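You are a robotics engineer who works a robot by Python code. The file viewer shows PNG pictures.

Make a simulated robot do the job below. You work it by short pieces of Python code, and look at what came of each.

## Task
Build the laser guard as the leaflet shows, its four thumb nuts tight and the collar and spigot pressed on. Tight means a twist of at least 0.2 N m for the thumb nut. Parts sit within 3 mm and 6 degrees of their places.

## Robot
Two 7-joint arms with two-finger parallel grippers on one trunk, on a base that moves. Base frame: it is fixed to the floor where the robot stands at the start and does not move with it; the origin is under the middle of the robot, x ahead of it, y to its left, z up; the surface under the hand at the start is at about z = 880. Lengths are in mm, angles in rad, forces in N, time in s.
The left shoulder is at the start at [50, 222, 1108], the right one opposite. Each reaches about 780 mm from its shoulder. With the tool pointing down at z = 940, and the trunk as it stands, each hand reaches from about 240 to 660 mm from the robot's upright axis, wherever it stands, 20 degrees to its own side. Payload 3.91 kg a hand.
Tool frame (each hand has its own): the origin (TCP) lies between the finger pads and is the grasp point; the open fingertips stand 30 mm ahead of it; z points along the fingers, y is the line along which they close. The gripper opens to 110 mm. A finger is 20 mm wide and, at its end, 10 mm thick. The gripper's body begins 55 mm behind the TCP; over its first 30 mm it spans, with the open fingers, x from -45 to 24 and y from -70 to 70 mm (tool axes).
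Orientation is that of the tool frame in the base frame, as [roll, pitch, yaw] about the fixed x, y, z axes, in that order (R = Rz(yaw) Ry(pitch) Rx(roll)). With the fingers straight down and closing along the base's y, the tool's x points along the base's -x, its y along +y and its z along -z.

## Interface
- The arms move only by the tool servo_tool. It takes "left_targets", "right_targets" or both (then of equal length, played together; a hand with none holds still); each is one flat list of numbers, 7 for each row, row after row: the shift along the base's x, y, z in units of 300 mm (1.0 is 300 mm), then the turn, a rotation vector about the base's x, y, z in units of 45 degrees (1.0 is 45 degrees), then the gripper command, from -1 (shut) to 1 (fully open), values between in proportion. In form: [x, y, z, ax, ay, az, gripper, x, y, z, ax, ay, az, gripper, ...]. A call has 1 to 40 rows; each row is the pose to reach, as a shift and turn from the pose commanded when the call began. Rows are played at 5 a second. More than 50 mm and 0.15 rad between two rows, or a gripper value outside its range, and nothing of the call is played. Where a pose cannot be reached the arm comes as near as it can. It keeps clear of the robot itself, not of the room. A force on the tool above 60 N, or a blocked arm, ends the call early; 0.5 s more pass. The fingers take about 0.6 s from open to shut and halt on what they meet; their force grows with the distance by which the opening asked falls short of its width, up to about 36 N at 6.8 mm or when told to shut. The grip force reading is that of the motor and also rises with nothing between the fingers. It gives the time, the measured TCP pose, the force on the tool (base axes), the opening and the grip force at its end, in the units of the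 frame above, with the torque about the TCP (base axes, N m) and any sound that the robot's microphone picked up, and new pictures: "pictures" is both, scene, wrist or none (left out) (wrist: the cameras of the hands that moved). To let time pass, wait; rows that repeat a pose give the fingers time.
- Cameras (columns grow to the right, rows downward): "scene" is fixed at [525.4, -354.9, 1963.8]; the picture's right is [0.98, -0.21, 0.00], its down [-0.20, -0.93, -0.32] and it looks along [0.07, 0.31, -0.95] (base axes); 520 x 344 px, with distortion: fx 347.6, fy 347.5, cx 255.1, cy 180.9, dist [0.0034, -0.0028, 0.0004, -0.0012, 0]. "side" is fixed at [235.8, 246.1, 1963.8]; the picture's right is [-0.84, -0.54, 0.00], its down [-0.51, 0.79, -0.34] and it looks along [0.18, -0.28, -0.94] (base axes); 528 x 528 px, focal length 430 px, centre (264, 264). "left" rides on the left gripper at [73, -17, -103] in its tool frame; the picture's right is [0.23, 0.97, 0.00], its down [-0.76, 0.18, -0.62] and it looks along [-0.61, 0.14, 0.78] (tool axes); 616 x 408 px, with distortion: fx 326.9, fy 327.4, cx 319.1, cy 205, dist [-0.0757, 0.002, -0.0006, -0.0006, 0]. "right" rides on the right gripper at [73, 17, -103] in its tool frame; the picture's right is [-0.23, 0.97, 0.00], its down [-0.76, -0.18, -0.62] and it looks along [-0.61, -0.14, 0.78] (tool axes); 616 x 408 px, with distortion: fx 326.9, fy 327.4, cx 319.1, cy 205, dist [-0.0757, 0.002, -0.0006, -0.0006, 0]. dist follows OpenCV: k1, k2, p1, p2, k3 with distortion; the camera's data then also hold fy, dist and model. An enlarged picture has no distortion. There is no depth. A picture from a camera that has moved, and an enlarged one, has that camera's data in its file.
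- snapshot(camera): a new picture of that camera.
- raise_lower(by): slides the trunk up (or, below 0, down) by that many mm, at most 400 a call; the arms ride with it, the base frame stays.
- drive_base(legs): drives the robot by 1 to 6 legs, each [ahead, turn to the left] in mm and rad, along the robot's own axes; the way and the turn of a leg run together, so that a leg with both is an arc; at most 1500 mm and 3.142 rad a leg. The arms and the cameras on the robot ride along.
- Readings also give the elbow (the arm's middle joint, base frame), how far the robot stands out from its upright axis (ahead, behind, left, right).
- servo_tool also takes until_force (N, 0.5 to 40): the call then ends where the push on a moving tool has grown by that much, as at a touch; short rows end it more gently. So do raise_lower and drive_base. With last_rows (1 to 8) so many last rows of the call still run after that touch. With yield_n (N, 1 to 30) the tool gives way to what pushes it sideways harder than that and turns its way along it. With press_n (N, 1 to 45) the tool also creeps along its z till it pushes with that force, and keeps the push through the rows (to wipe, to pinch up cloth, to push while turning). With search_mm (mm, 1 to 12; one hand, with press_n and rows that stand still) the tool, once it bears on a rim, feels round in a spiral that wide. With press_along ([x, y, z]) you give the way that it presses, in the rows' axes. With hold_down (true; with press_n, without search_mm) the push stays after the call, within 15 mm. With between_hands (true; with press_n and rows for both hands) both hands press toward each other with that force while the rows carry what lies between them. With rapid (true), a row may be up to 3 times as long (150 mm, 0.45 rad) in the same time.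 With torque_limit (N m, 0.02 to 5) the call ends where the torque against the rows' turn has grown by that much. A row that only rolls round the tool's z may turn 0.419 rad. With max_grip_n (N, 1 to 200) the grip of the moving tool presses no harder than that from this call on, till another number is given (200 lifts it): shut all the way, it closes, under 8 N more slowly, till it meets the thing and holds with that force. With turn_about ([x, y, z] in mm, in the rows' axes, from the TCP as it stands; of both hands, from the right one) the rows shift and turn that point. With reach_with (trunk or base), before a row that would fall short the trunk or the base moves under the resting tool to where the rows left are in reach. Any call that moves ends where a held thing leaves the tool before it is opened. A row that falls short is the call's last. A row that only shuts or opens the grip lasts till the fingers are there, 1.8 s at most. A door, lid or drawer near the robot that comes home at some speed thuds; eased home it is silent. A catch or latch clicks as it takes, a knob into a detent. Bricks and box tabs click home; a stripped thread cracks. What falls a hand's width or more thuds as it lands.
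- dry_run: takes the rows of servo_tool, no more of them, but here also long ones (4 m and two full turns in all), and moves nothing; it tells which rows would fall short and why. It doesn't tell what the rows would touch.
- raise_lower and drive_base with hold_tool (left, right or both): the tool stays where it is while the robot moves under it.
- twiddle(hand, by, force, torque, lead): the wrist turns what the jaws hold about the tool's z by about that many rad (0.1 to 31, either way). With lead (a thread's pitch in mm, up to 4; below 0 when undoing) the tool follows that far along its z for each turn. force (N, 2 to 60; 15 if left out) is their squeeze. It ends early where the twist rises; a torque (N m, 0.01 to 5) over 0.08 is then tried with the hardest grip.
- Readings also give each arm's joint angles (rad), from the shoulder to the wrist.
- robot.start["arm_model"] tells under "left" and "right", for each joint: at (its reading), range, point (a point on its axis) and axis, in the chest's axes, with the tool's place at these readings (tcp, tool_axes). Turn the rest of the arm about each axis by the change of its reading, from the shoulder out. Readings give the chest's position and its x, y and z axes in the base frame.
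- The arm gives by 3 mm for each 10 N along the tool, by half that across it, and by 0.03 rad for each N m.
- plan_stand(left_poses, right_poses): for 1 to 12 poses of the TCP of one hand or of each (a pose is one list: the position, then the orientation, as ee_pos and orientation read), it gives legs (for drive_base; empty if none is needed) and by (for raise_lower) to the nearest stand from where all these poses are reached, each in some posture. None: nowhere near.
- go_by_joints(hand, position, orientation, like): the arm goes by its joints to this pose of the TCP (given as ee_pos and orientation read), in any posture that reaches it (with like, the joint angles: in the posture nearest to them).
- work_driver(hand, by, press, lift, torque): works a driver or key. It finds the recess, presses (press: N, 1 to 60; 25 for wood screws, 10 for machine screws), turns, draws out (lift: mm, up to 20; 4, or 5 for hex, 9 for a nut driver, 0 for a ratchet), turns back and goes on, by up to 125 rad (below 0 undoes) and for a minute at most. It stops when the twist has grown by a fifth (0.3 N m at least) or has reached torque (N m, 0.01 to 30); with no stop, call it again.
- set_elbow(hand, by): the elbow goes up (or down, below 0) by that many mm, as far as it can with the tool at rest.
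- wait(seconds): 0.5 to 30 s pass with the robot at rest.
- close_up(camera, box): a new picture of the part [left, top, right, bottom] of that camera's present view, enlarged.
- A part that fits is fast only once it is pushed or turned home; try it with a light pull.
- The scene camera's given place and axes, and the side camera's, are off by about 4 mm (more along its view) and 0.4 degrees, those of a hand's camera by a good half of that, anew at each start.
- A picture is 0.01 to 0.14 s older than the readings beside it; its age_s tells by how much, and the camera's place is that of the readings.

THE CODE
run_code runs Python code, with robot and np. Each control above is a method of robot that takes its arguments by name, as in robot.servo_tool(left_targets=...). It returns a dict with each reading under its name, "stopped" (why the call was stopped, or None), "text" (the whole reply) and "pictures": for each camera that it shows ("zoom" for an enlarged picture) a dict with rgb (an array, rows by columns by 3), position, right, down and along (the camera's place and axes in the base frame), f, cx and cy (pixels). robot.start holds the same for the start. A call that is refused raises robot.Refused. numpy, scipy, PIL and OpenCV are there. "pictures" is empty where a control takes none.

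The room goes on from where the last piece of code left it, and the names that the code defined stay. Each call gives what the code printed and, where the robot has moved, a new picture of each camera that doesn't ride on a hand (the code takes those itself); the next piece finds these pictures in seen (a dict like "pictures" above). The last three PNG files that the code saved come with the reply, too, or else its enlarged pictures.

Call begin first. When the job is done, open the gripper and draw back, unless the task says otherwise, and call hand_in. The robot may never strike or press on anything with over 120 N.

Request:
begin()

```text
The code runs in /workdir/runs/start0.
clock: 0.0
left_ee_pos: [385.4, 120.5, 1169.0]
left_orientation: [3.142, 0.0, -3.139]
left_ft_force: [-0.9, -0.3, -1.0]
left_ft_torque: [0.01, -0.03, -0.01]
left_opening: 110.2
left_gripper_force: 0.0
left_joint angles: [2.215, 0.565, -1.574, 1.634, -0.99, 1.861, -1.984]
left_elbow: [262.8, 363.3, 1263.4]
right_ee_pos: [300.8, -161.8, 1154.2]
right_orientation: [-3.139, 0.001, 3.14]
right_ft_force: [-0.6, 0.2, 0.6]
right_ft_torque: [0.01, -0.02, 0.02]
right_opening: 110.1
right_gripper_force: 0.0
right_joint angles: [2.004, 0.757, -1.185, 2.004, -0.944, 2.011, -1.688]
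right_elbow: [257.8, -414.2, 1212.4]
trunk travel left (down, up): [-350.0, 132.0]
robot x, y, heading: [0.7, -0.9, 0.004]
stands out: [430.0, 293.0, 425.0, 481.0]
chest position: [0.5, 0.5, 1108.0]
chest axes: [[1.0, 0.0, 0.0], [0.0, 1.0, 0.0], [0.0, 0.0, 1.0]]
at 0 s; pictures: scene, side
```

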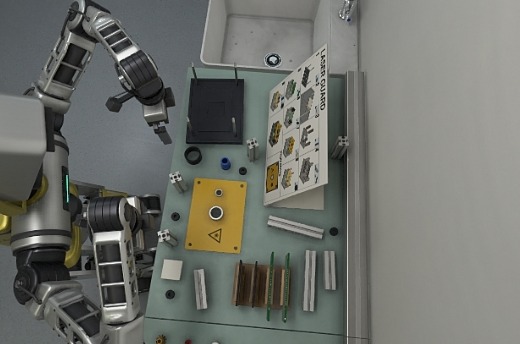

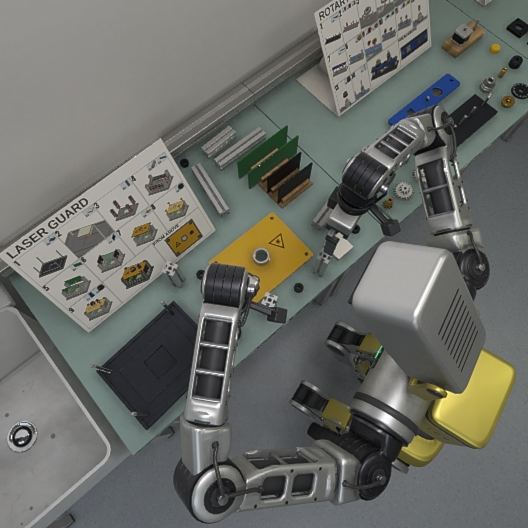

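```python
import numpy as np, cv2
from PIL import Image
print(robot.start.keys())
print(robot.start['arm_model'])
def save(p,name):
    Image.fromarray(np.asarray(p['rgb']).astype(np.uint8)).save(name)
r=robot.close_up(camera='side',box=[0,130,225,340])
print(r['text']); print({k:(v.shape if hasattr(v,'shape') else v) for k,v in r['pictures']['zoom'].items()})
save(r['pictures']['zoom'],'a.png')
r=robot.close_up(camera='scene',box=[250,35,360,215])
save(r['pictures']['zoom'],'b.png')
r=robot.close_up(camera='scene',box=[140,50,360,340])
save(r['pictures']['zoom'],'c.png')
```

```text
dict_keys(['stopped', 'text', 'clock', 'left_ee_pos', 'left_orientation', 'left_ft_force', 'left_ft_torque', 'left_opening', 'left_gripper_force', 'left_joint angles', 'left_elbow', 'right_ee_pos', 'right_orientation', 'right_ft_force', 'right_ft_torque', 'right_opening', 'right_gripper_force', 'right_joint angles', 'right_elbow', 'trunk travel left (down, up)', 'robot x, y, heading', 'stands out', 'chest position', 'chest axes', 'pictures', 'arm_model'])
{'left': {'at': [2.21552, 0.56514, -1.57481, 1.63398, -0.98943, 1.85965, -1.98479], 'range': [[-1.15192, 2.96706], [-0.40143, 2.56563], [-2.56563, 2.56563], [0.03491, 2.51327], [-2.86234, 2.86234], [-2.00713, 2.00713], [-3.00197, 3.00197]], 'point': [[50.0, 157.8, 0.0], [50.0, 222.2, 0.0], [110.3, 270.0, 45.3], [259.5, 364.7, 157.4], [309.2, 293.5, 194.3], [384.9, 121.8, 250.3], [385.0, 121.8, 195.3]], 'axis': [[0.0, -1.0, 0.0], [-0.6009, 0.0, 0.7993], [-0.6751, -0.5355, -0.5075], [0.5992, 0.0033, -0.8006], [-0.3868, 0.8767, -0.2859], [0.9148, 0.4038, 0.0004], [-0.0008, 0.0008, 1.0]], 'slides': [False, False, False, False, False, False, False], 'tcp': [385.1, 121.7, 60.3], 'tool_axes': [[-1.0, -0.0018, -0.0008], [-0.0018, 1.0, -0.0008], [0.0008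, -0.0008, -1.0]]}, 'right': {'at': [2.00364, 0.75835, -1.18578, 2.00311, -0.94352, 2.00992, -1.68826], 'range': [[-1.15192, 2.96706], [-0.40143, 2.56563], [-2.56563, 2.56563], [0.03491, 2.51327], [-2.86234, 2.86234], [-2.00713, 2.00713], [-3.00197, 3.00197]], 'point': [[50.0, -157.8, 0.0], [50.0, -222.2, 0.0], [108.8, -283.6, 27.2], [254.5, -413.4, 102.8], [279.8, -337.4, 152.6], [300.6, -161.3, 235.7], [300.6, -161.4, 180.7]], 'axis': [[0.0, -1.0, 0.0], [0.4195, 0.0, -0.9077], [0.659, -0.6877, 0.3046], [-0.6232, -0.2726, 0.733], [0.1061, 0.8991, 0.4247], [-0.9931, 0.1173, -0.0001], [0.0, -0.0006, -1.0]], 'slides': [False, False, False, False, False, False, False], 'tcp': [300.6, -161.5, 45.7], 'tool_axes': [[-1.0, 0.0, 0.0], [0.0, 1.0, -0.0006], [0.0, -0.0006, -1.0]]}}
2.35 times; it has an f, cx and cy of its own
{'position': (3,), 'right': (3,), 'down': (3,), 'along': (3,), 'f': 1008.6, 'cx': 619.5, 'cy': 332.1, 'age_s': 0.115, 'rgb': (528, 528, 3)}
at 0 s; pictures: a.png, b.png, c.png
```

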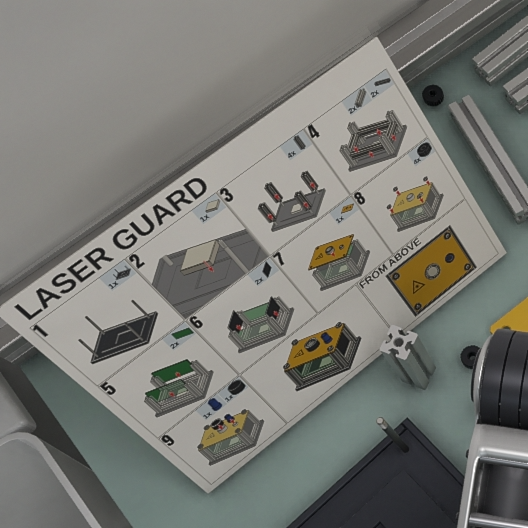

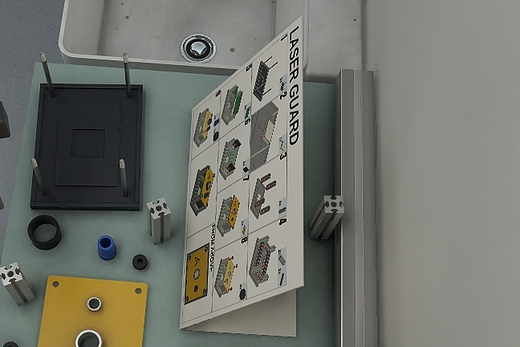

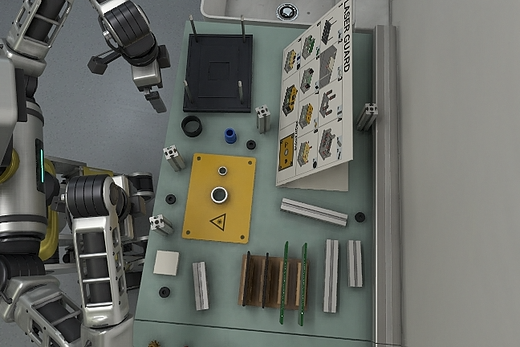

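```python
def zoom(cam,box,name,scale=1):
    r=robot.close_up(camera=cam,box=list(box))
    p=r['pictures']['zoom']
    im=Image.fromarray(np.asarray(p['rgb']).astype(np.uint8))
    if scale!=1: im=im.resize((int(im.width*scale),int(im.height*scale)),Image.LANCZOS)
    im.save(name)
    return p
zoom('side',[15,210,103,298],'a.png',2)
zoom('side',[90,150,178,238],'b.png',2)
zoom('side',[110,200,198,288],'c.png',2)
```

```text
at 0 s; pictures: a.png, b.png, c.png
```

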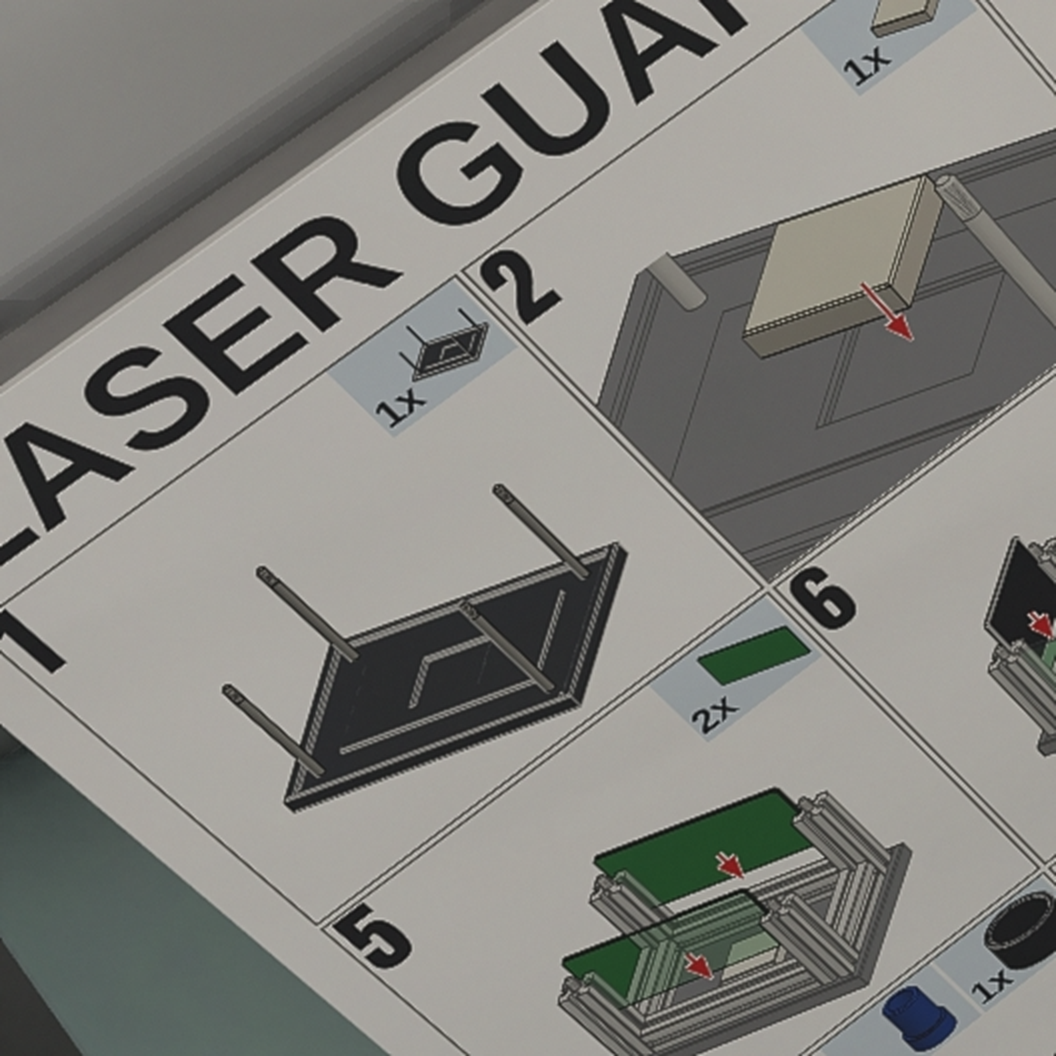

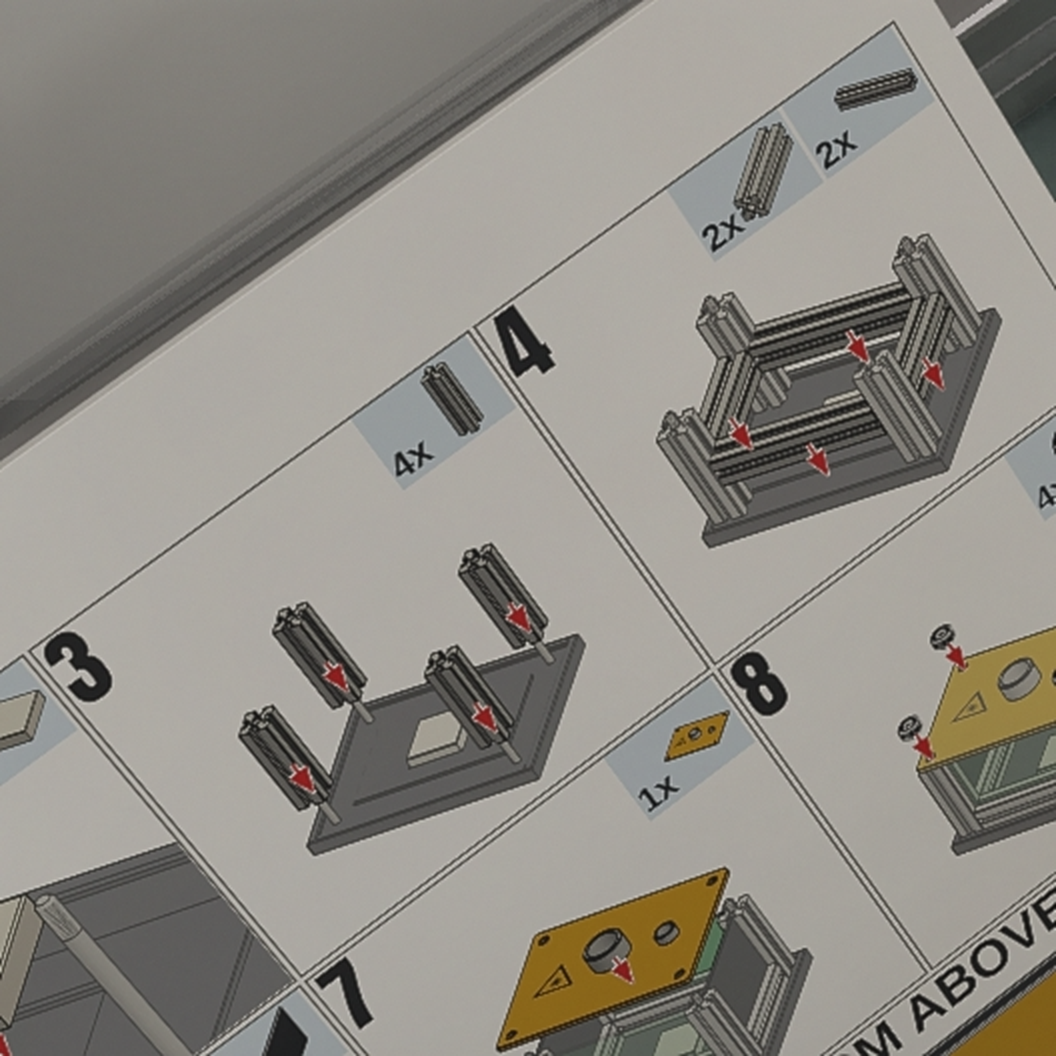

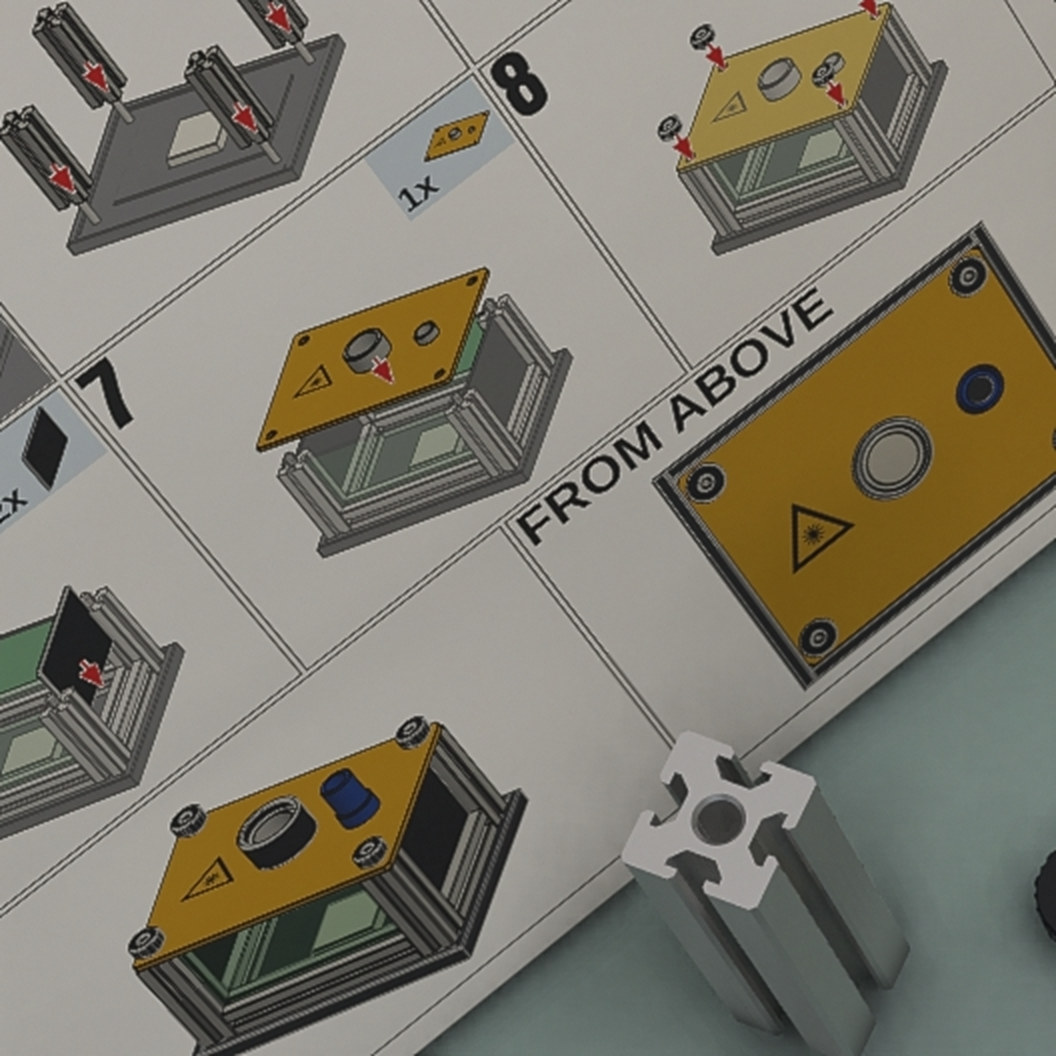

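```python
zoom('side',[50,235,138,323],'a.png',2)
zoom('scene',[175,55,262,150],'b.png',2)
zoom('scene',[155,135,270,260],'c.png',2)
```

```text
at 0 s; pictures: a.png, b.png, c.png
```

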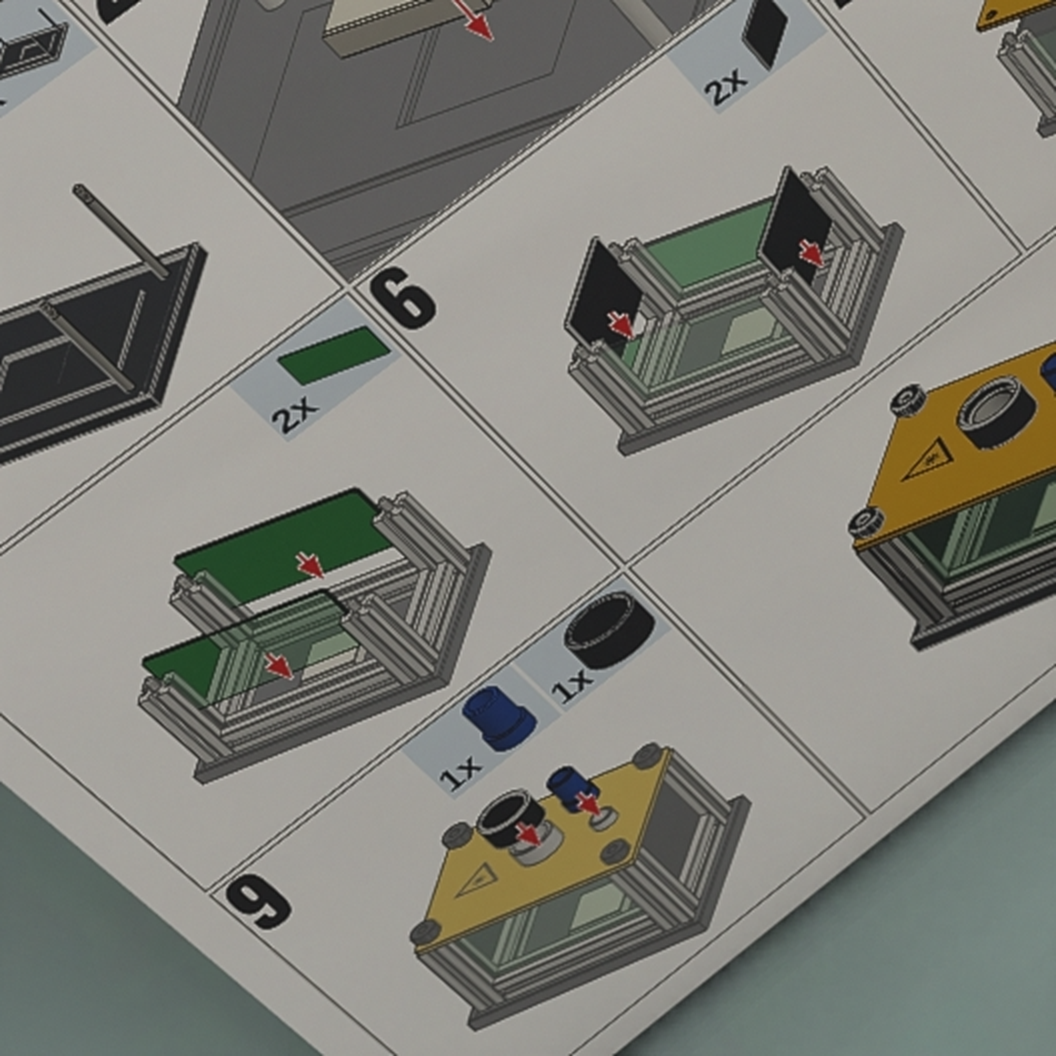

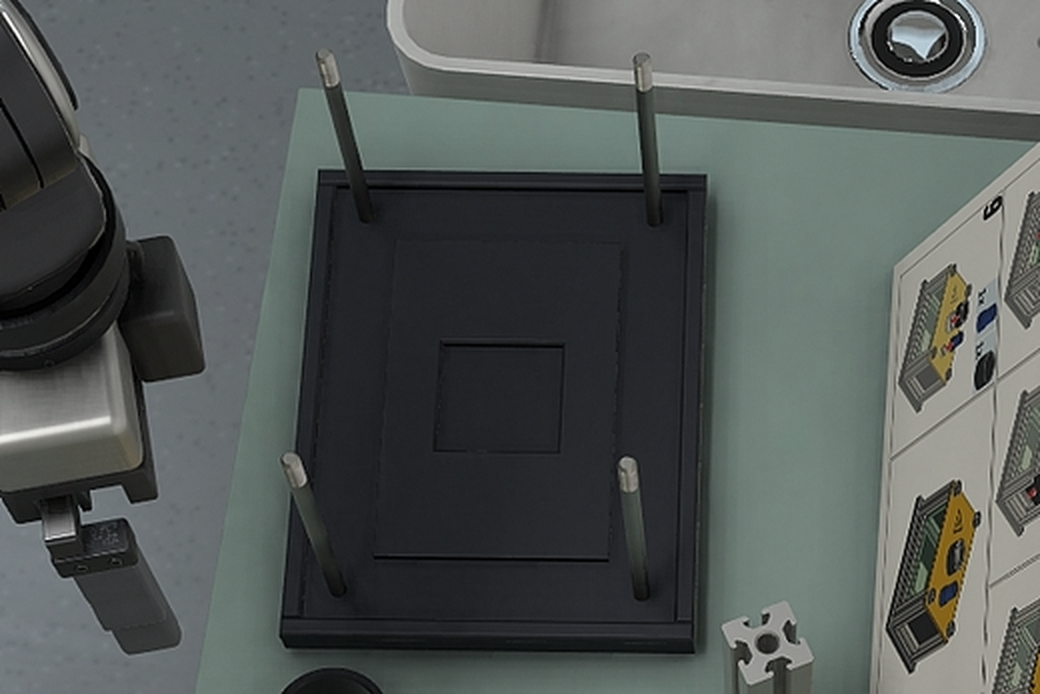

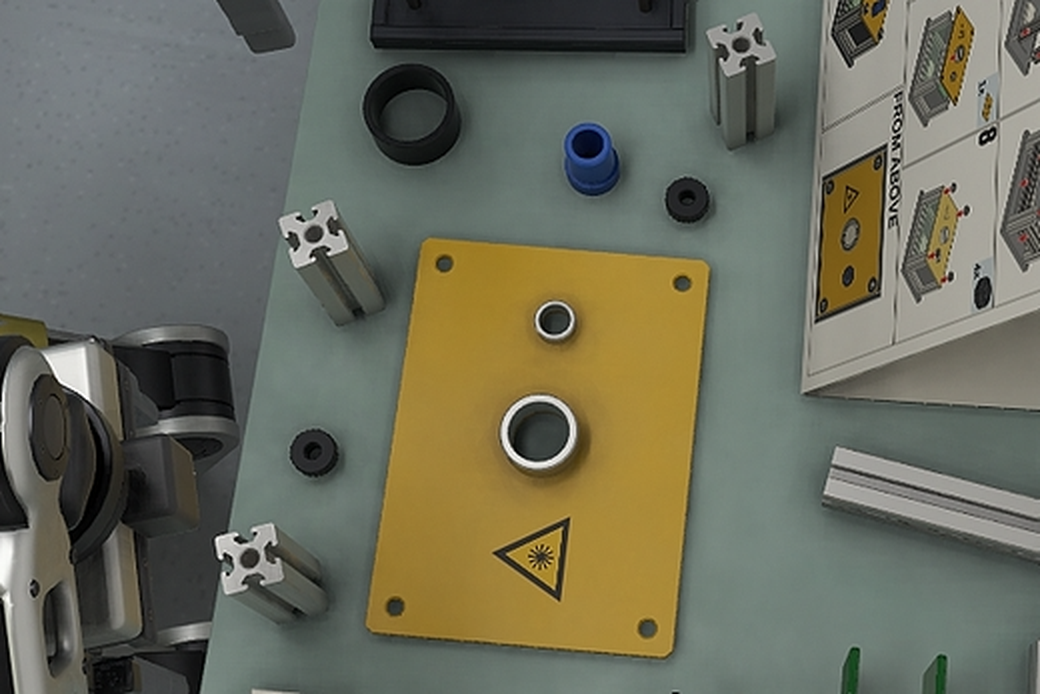

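```python
zoom('scene',[150,240,270,330],'a.png',2)
zoom('scene',[225,205,355,330],'b.png',2)
zoom('side',[180,110,330,260],'c.png',2)
```

```text
at 0 s; pictures: a.png, b.png, c.png
```

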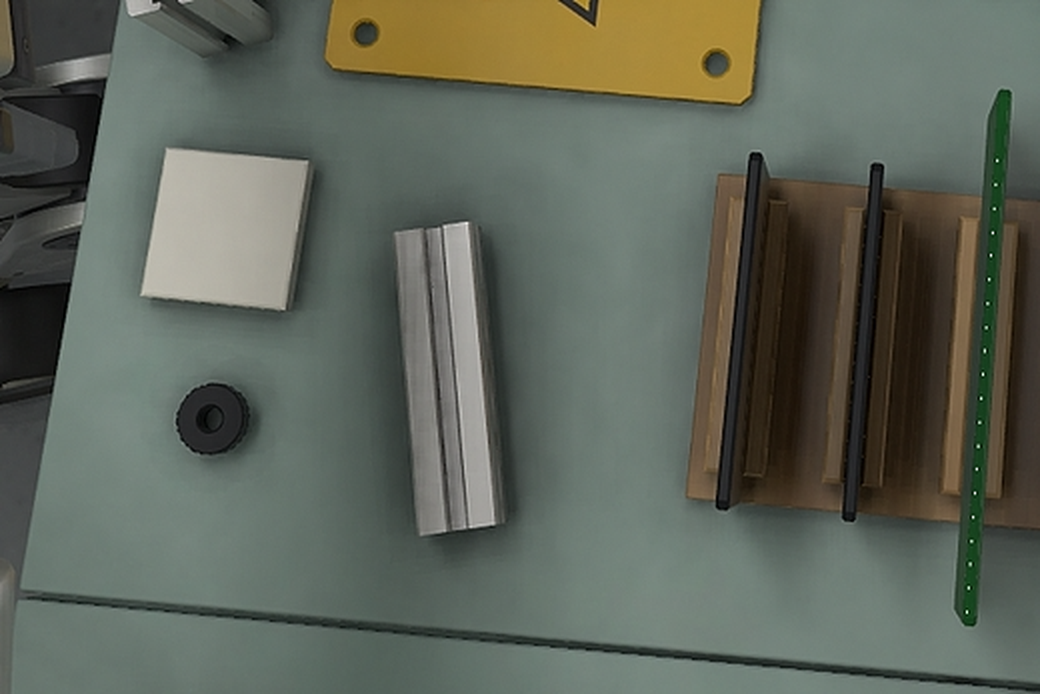

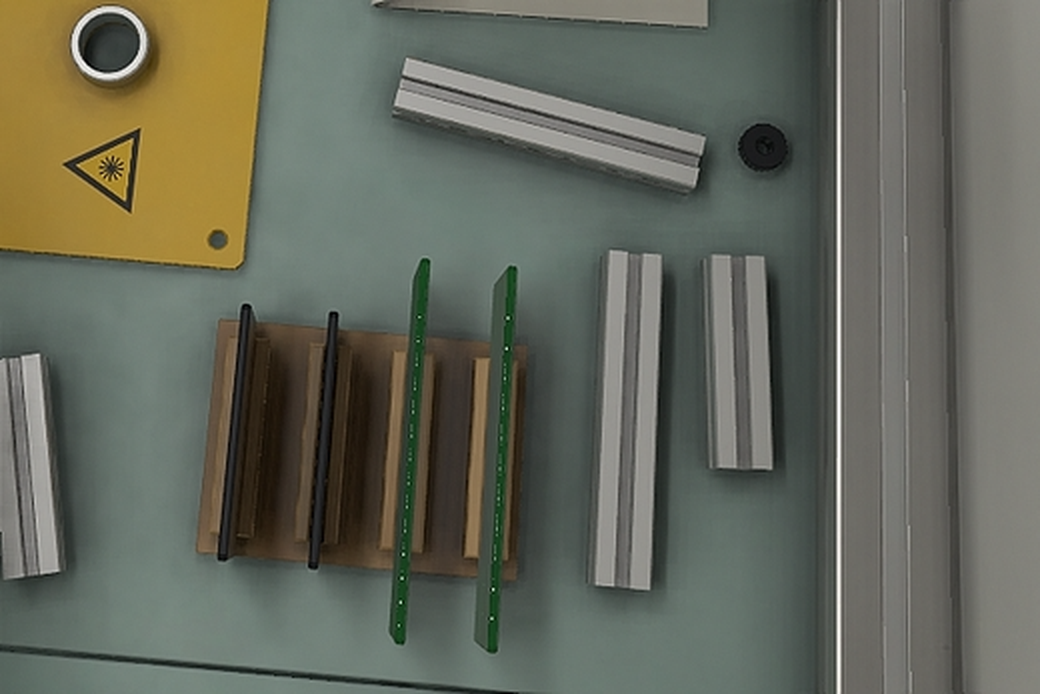

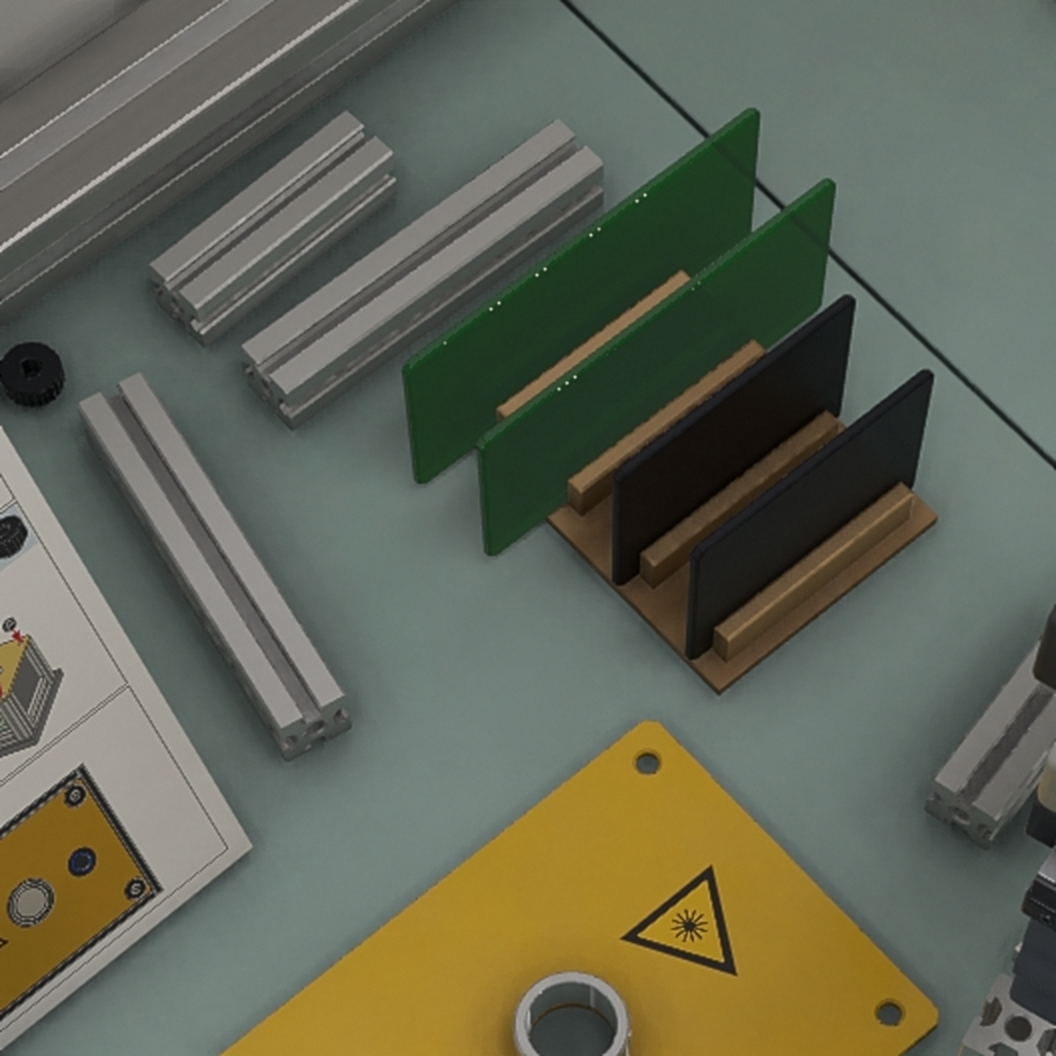

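```python
from scipy.spatial.transform import Rotation as Rot
for k,p in robot.start['pictures'].items():
    print(k,{a:(b if a!='rgb' else b.shape) for a,b in p.items()})
def camK(p):
    return np.array([[p['f'],0,p['cx']],[0,p.get('fy',p['f']),p['cy']],[0,0,1.]])
def camR(p):
    return np.array([p['right'],p['down'],p['along']],float)
def proj(p,P):
    P=np.atleast_2d(np.asarray(P,float))
    Q=(P-np.asarray(p['position']))@camR(p).T
    x=Q[:,0]/Q[:,2]; y=Q[:,1]/Q[:,2]
    d=p.get('dist',None)
    if d is not None:
        k1,k2,p1,p2,k3=d
        r2=x*x+y*y; rad=1+k1*r2+k2*r2**2+k3*r2**3
        x,y=x*rad+2*p1*x*y+p2*(r2+2*x*x), y*rad+p1*(r2+2*y*y)+2*p2*x*y
    K=camK(p)
    return np.stack([K[0,0]*x+K[0,2],K[1,1]*y+K[1,2]],1)
def ray(p,uv):
    K=camK(p); d=p.get('dist',None)
    if d is not None:
        xy=cv2.undistortPoints(np.array([[uv]],float),K,np.array(d,float))[0,0]
    else: xy=np.array([(uv[0]-K[0,2])/K[0,0],(uv[1]-K[1,2])/K[1,1]])
    v=camR(p).T@np.array([xy[0],xy[1],1.])
    return np.asarray(p['position'],float), v/np.linalg.norm(v)
def onz(p,uv,z):
    o,v=ray(p,uv); return o+v*(z-o[2])/v[2]
def tri(*obs):
    A=np.zeros((3,3));b=np.zeros(3)
    for p,uv in obs:
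        o,v=ray(p,uv); M=np.eye(3)-np.outer(v,v); A+=M; b+=M@o
    X=np.linalg.solve(A,b)
    res=[np.linalg.norm(np.cross(X-ray(p,uv)[0],ray(p,uv)[1])) for p,uv in obs]
    return X,res
def ortho(p,x0,x1,y0,y1,z,s,name=None,grid=50,gain=1.0):
    # picture: up = +x, left = +y ; s px per mm
    W=int((y1-y0)*s);H=int((x1-x0)*s)
    yy=y1-(np.arange(W)+0.0)/s; xx=x1-(np.arange(H)+0.0)/s
    X,Y=np.meshgrid(xx,yy,indexing='ij')
    uv=proj(p,np.stack([X.ravel(),Y.ravel(),np.full(X.size,z)],1)).astype(np.float32)
    im=cv2.remap(np.asarray(p['rgb']).astype(np.uint8),uv[:,0].reshape(H,W),uv[:,1].reshape(H,W),cv2.INTER_CUBIC)
    if gain!=1.0: im=(255*(im/255.)**(1/gain)).astype(np.uint8)
    raw=im.copy()
    if grid:
        ov=im.copy()
        for x in np.arange(np.ceil(x0/grid)*grid,x1,grid):
            r=int(round((x1-x)*s)); cv2.line(ov,(0,r),(W,r),(255,0,0),1); cv2.putText(im,'%d'%x,(2,r-2),0,0.4,(255,255,0),1);cv2.putText(ov,'%d'%x,(2,r-2),0,0.4,(255,255,0),1)
        for y in np.arange(np.ceil(y0/grid)*grid,y1,grid):
            c=int(round((y1-y)*s)); cv2.line(ov,(c,0),(c,H),(255,0,0),1); cv2.putText(im,'%d'%y,(c+2,12),0,0.4,(255,255,0),1);cv2.putText(ov,'%d'%y,(c+2,12),0,0.4,(255,255,0),1)
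        im=cv2.addWeighted(im,0.65,ov,0.35,0)
    if name: Image.fromarray(im).save(name)
    return raw
p=zoom('scene',[140,50,360,340],'t.png')
ortho(p,350,1000,-480,550,880,1.2,'a.png')
p=zoom('side',[0,90,380,470],'t.png')
ortho(p,350,1000,-480,550,880,1.2,'b.png')
import os; os.remove('t.png')
```

```text
scene {'position': array([ 525.4, -354.9, 1963.8]), 'right': array([ 0.9786, -0.2058,  0.    ]), 'down': array([-0.1952, -0.9282, -0.3166]), 'along': array([ 0.0652,  0.3099, -0.9485]), 'f': 347.6, 'cx': 255.1, 'cy': 180.9, 'fy': 347.5, 'dist': array([ 0.0034, -0.0028,  0.0004, -0.0012,  0.    ]), 'model': 'radial', 'age_s': 0.134, 'rgb': (344, 520, 3)}
right {'position': array([ 228.1, -143.2, 1256.7]), 'right': array([2.266e-01, 9.740e-01, 3.000e-04]), 'down': array([ 0.7614, -0.1773,  0.6235]), 'along': array([ 0.6074, -0.141 , -0.7818]), 'f': 326.9, 'cx': 319.1, 'cy': 205.0, 'fy': 327.4, 'dist': array([-0.0757,  0.002 , -0.0006, -0.0006,  0.    ]), 'model': 'radial', 'age_s': 0.125, 'rgb': (408, 616, 3)}
left {'position': array([ 311.4,  102.7, 1270.7]), 'right': array([-2.285e-01,  9.735e-01, -8.000e-04]), 'down': array([0.7608, 0.1791, 0.6238]), 'along': array([ 0.6074,  0.1419, -0.7816]), 'f': 326.9, 'cx': 319.1, 'cy': 205.0, 'fy': 327.4, 'dist': array([-0.0757,  0.002 , -0.0006, -0.0006,  0.    ]), 'model': 'radial', 'age_s': 0.116, 'rgb': (408, 616, 3)}
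side {'position': array([ 235.8,  246.1, 1963.8]), 'right': array([-0.8434, -0.5372,  0.    ]), 'down': array([-0.5062,  0.7947, -0.3351]), 'along': array([ 0.18  , -0.2826, -0.9422]), 'f': 429.8, 'cx': 264.0, 'cy': 264.0, 'age_s': 0.115, 'rgb': (528, 528, 3)}
at 0 s; pictures: a.png, b.png
```

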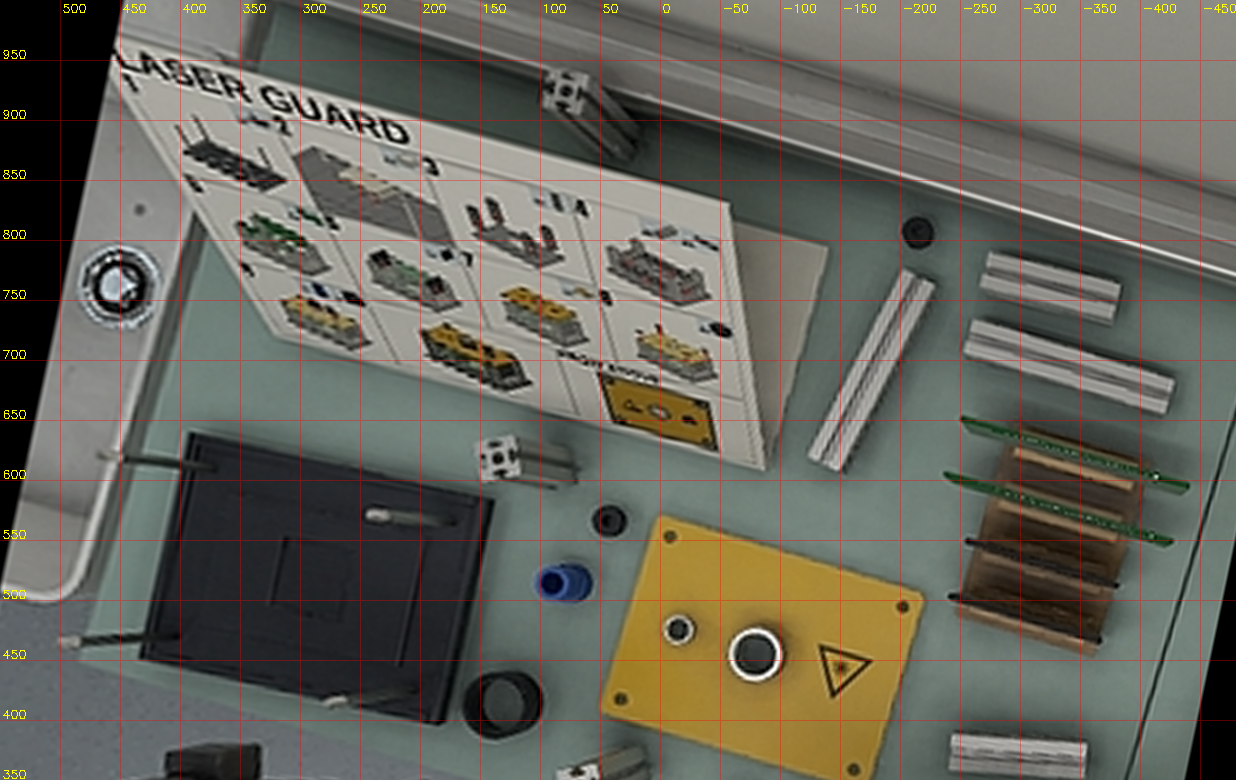

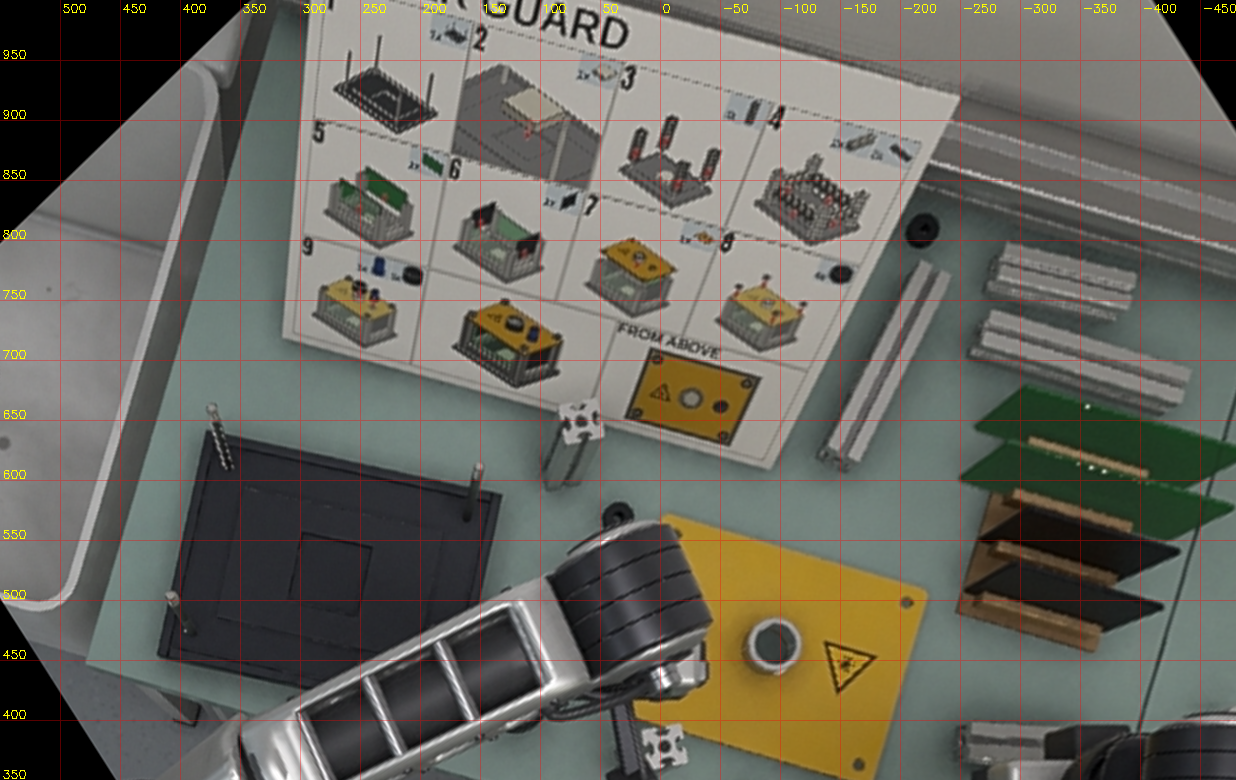

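```python
pl=robot.snapshot(camera='left')['pictures']['left']; save(pl,'a.png')
pr=robot.snapshot(camera='right')['pictures']['right']; save(pr,'b.png')
S=robot.start['pictures']['scene']; D=robot.start['pictures']['side']
print('leaflet top L',tri((S,(326,44)),(D,(-3,252))))
print('leaflet top R',tri((S,(328,183)),(D,(160.5,141))))
print('leaflet bot R',tri((S,(264,205.5)),(D,(215.5,230))))
print('leaflet bot L',tri((S,(270.5,91.5)),(D,(88.5,332))))
p=zoom('scene',[300,100,387,190],'c.png',2)
print(p['f'],p['cx'],p['cy'])
```

```text
leaflet top L (array([ 863.28291126,  271.49868371, 1149.19316121]), [np.float64(0.36278122510311883), np.float64(0.3627812251027476)])
leaflet top R (array([ 758.48886392, -127.66434881, 1131.1945831 ]), [np.float64(3.067141407848195), np.float64(3.0671414078482977)])
leaflet bot R (array([609.2140194 , -89.5911079 , 882.96899675]), [np.float64(1.4237649677093205), np.float64(1.4237649677093767)])
leaflet bot L (array([720.59177408, 315.06896022, 884.36138664]), [np.float64(2.8729201706517595), np.float64(2.8729201706517715)])
1336.9 -80.4 311.5
at 0 s; pictures: a.png, b.png, c.png
```

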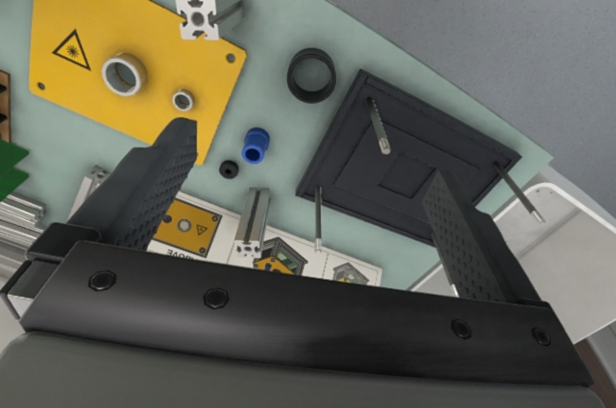

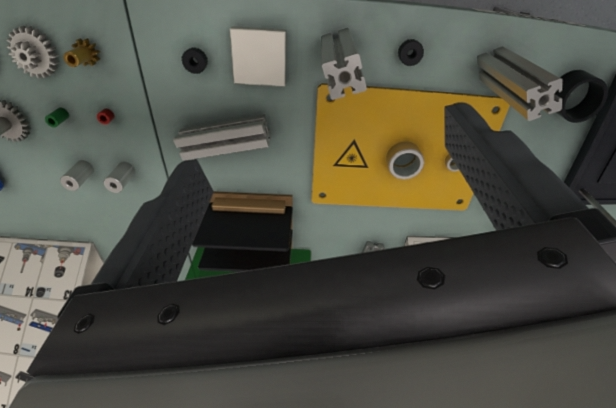

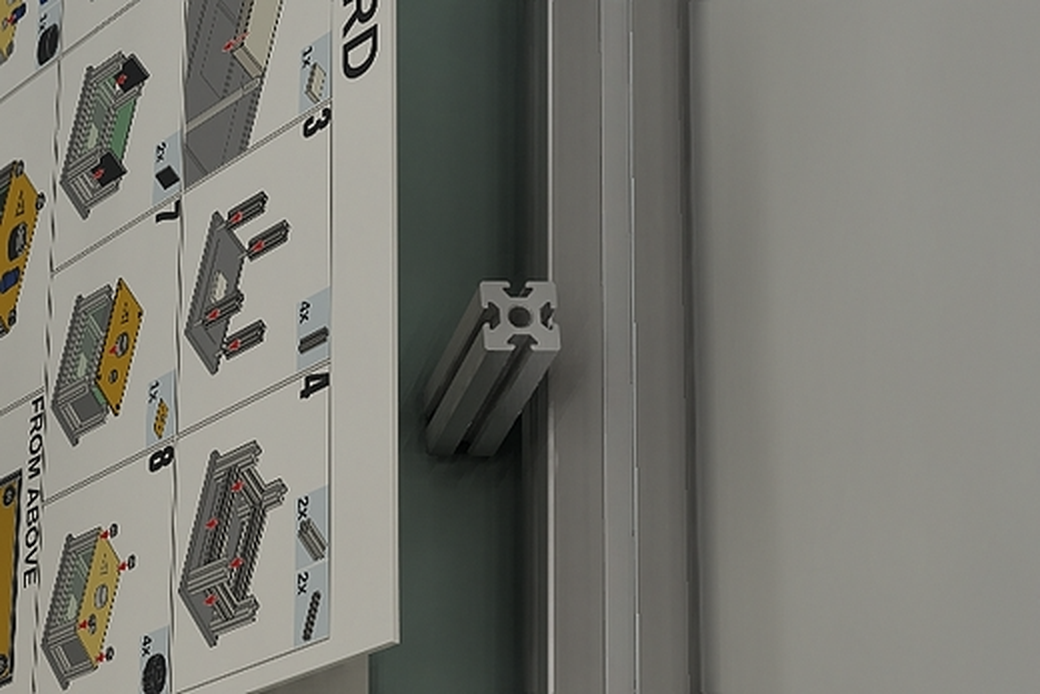

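```python
pa=zoom('side',[250,280,528,528],'a.png',2)
pb=zoom('scene',[0,130,230,344],'b.png',2)
def rpy(R): return Rot.from_matrix(R).as_euler('xyz')
def Rdown(yaw,tilt=0.0):
    # tool down; yaw=0: tool x = -base x, y=+base y. tilt>0: fingers lean toward the heading (away from the robot)
    R0=np.array([[-1,0,0],[0,1,0],[0,0,-1.]])
    return Rot.from_euler('z',yaw).as_matrix()@Rot.from_euler('y',-tilt).as_matrix()@R0
def pose(p,R): return [float(v) for v in p]+[float(v) for v in rpy(R)]
d=np.radians
print(robot.plan_stand(left_poses=[pose([610,370,1100],Rdown(d(-12))),pose([430,210,920],Rdown(d(-12))),pose([610,370,950],Rdown(d(-12)))])['text'])
print(robot.plan_stand(left_poses=[pose([885,40,965],Rdown(d(-15)))])['text'])
print(robot.plan_stand(right_poses=[pose([885,40,965],Rdown(d(-15)))])['text'])
print(robot.plan_stand(right_poses=[pose([805,-213,912],Rdown(d(-15))),pose([760,-325,912],Rdown(d(75)))])['text'])
```

```text
legs: [[75.0, 0.0], [0.0, -0.262]]
by: 100.0
legs: [[0.0, 0.983], [270.4, 0.0], [0.0, -2.553]]
by: 0.0
legs: [[0.0, 0.983], [270.4, 0.0], [0.0, 0.065]]
by: 0.0
legs: [[75.0, 0.0], [0.0, 1.047]]
by: 0.0
at 0 s; pictures: scene, side, a.png, b.png
```

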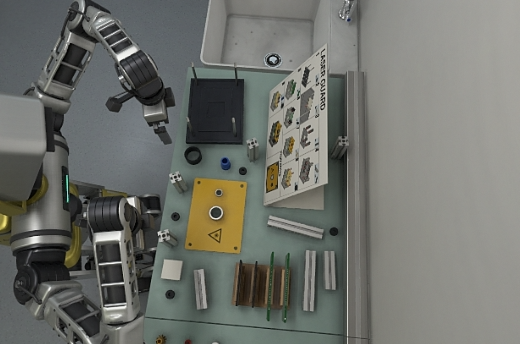

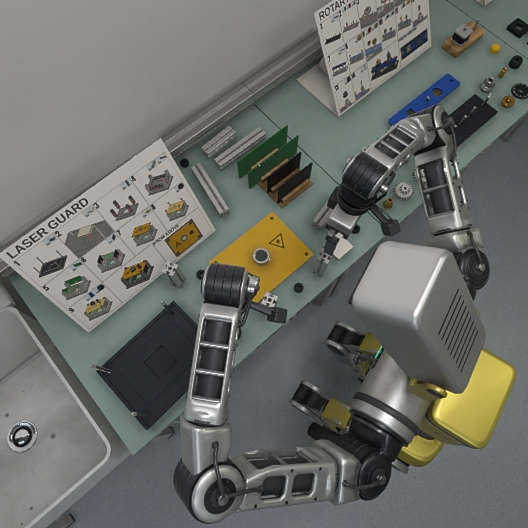

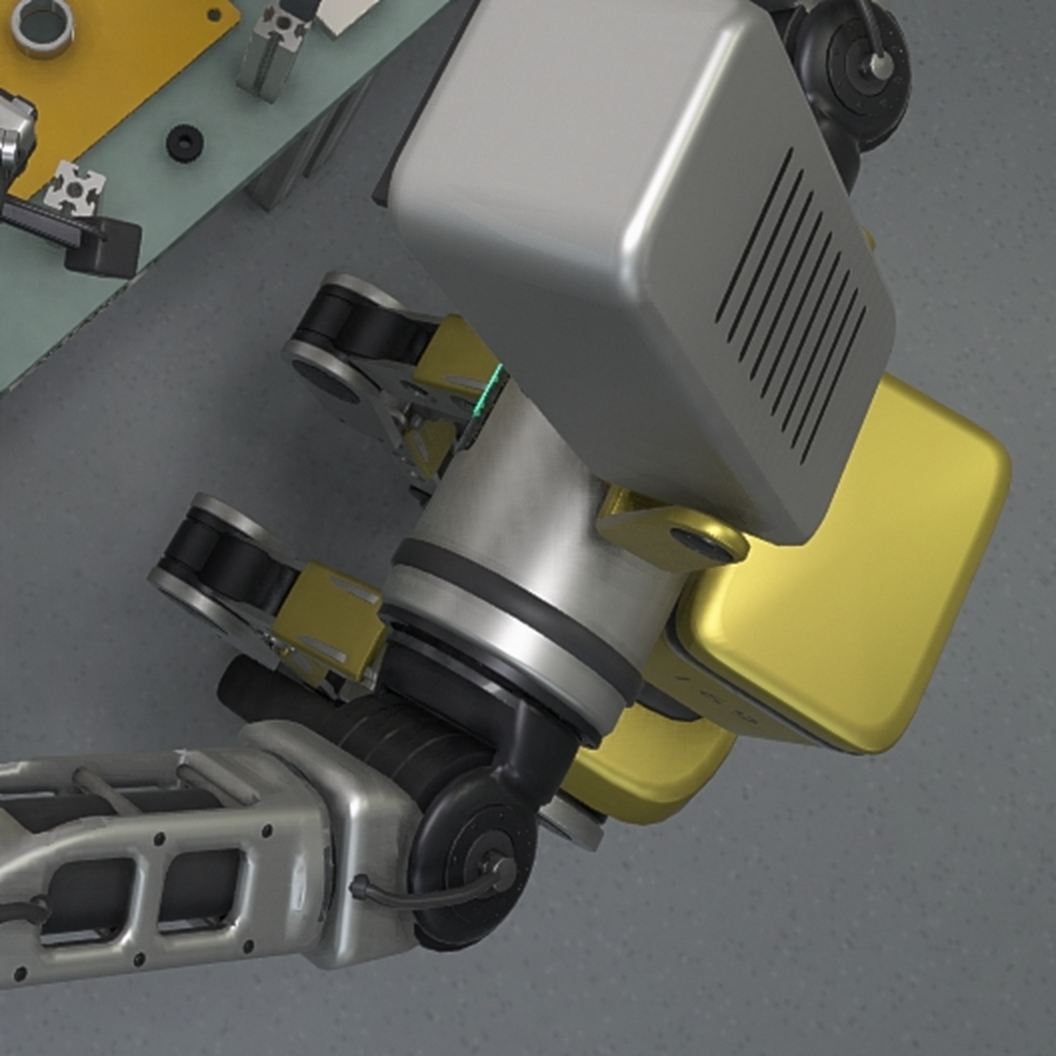

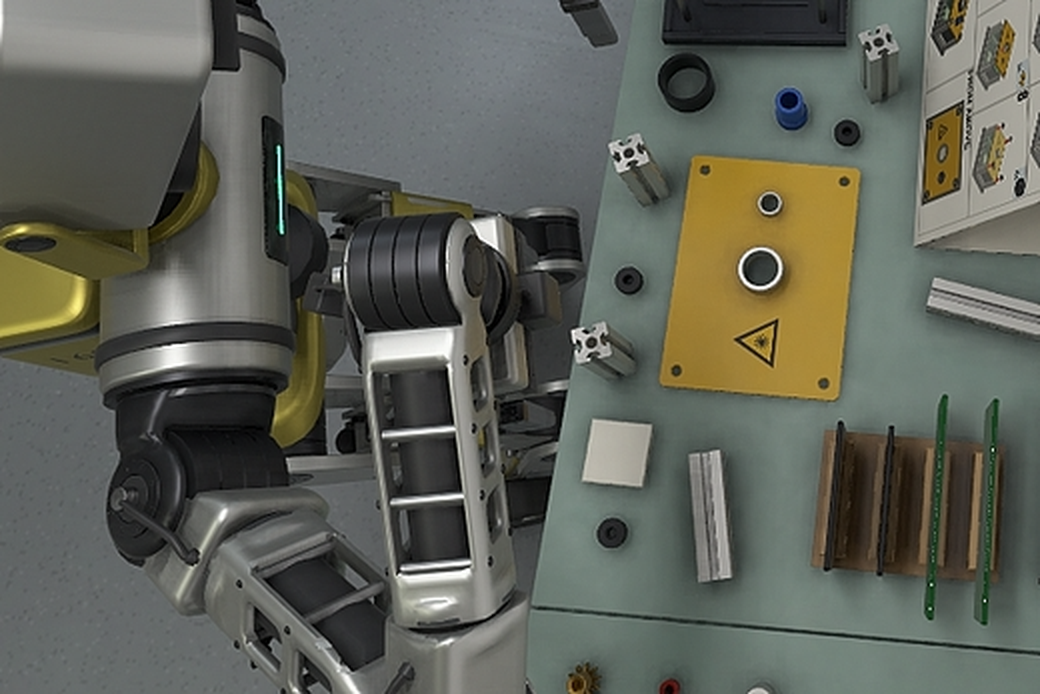

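```python
h=lambda u,v:(u/2,v/2)
print('knee L',tri((pa,h(185,540)),(pb,h(560,240))))
print('table leg foot',onz(pa,h(262,200),0))
print('foot L toe',onz(pa,h(225,690),30))
print('led top/bot',tri((pa,h(478,412)),(pb,h(278,146))))
for z in (700,800,880): print('pelvis front',z,onz(pb,h(322,380),z), 'waist',onz(pb,h(328,250),z))
nv=np.array([np.cos(d(-15)),np.sin(d(-15)),0]); uv_=np.array([-nv[1],nv[0],0])
for px in [(187,67),(144,317)]:
    P=onz(S,px,880); print('edge',P,P@nv)
for px in [(346,100),(346,320),(358,100),(358,320),(368,100),(370,320)]:
    for z in (880,930,980):
        P=onz(S,px,z); print(px,z,P.round(),(P@nv).round())
pc=zoom('side',[140,20,300,180],'a.png',2)
pd=zoom('scene',[290,170,400,280],'b.png',2)
```

```text
knee L (array([175.90630574, 117.37355136, 482.96263297]), [np.float64(4.964169139459132), np.float64(4.964169139459198)])
table leg foot [ 289.55910857 -319.10176318    0.        ]
foot L toe [ 44.39225526 193.55087792  30.        ]
led top/bot (array([ 109.92245518,   38.8547253 , 1113.32962464]), [np.float64(0.31740736112358875), np.float64(0.3174073611235977)])
pelvis front 700 [-54.24022958 -59.29415103 700.        ] waist [-39.97158099  89.56644422 700.        ]
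pelvis front 800 [ -8.37535938 -82.6843907  800.        ] waist [  4.76426179  54.39739499 800.        ]
pelvis front 880 [  28.31653678 -101.39658244  880.        ] waist [ 40.55293601  26.2621556  880.        ]
edge [445.50178872 484.46790872 880.        ] 304.93216186243995
edge [ 198.89075053 -342.06408809  880.        ] 280.64641318720624
(346, 100) 880 [980. 230. 880.] 887.0
(346, 100) 930 [959. 203. 930.] 874.0
(346, 100) 980 [938. 176. 980.] 860.0
(346, 320) 880 [ 771. -471.  880.] 866.0
(346, 320) 930 [ 759. -466.  930.] 854.0
(346, 320) 980 [ 748. -460.  980.] 842.0
(358, 100) 880 [1022.  221.  880.] 930.0
(358, 100) 930 [999. 195. 930.] 914.0
(358, 100) 980 [976. 168. 980.] 899.0
(358, 320) 880 [ 805. -478.  880.] 901.0
(358, 320) 930 [ 792. -473.  930.] 887.0
(358, 320) 980 [ 779. -467.  980.] 873.0
(368, 100) 880 [1057.  214.  880.] 965.0
(368, 100) 930 [1032.  188.  930.] 948.0
(368, 100) 980 [1008.  162.  980.] 932.0
(370, 320) 880 [ 839. -485.  880.] 936.0
(370, 320) 930 [ 824. -479.  930.] 920.0
(370, 320) 980 [ 810. -473.  980.] 905.0
at 0 s; pictures: a.png, b.png
```

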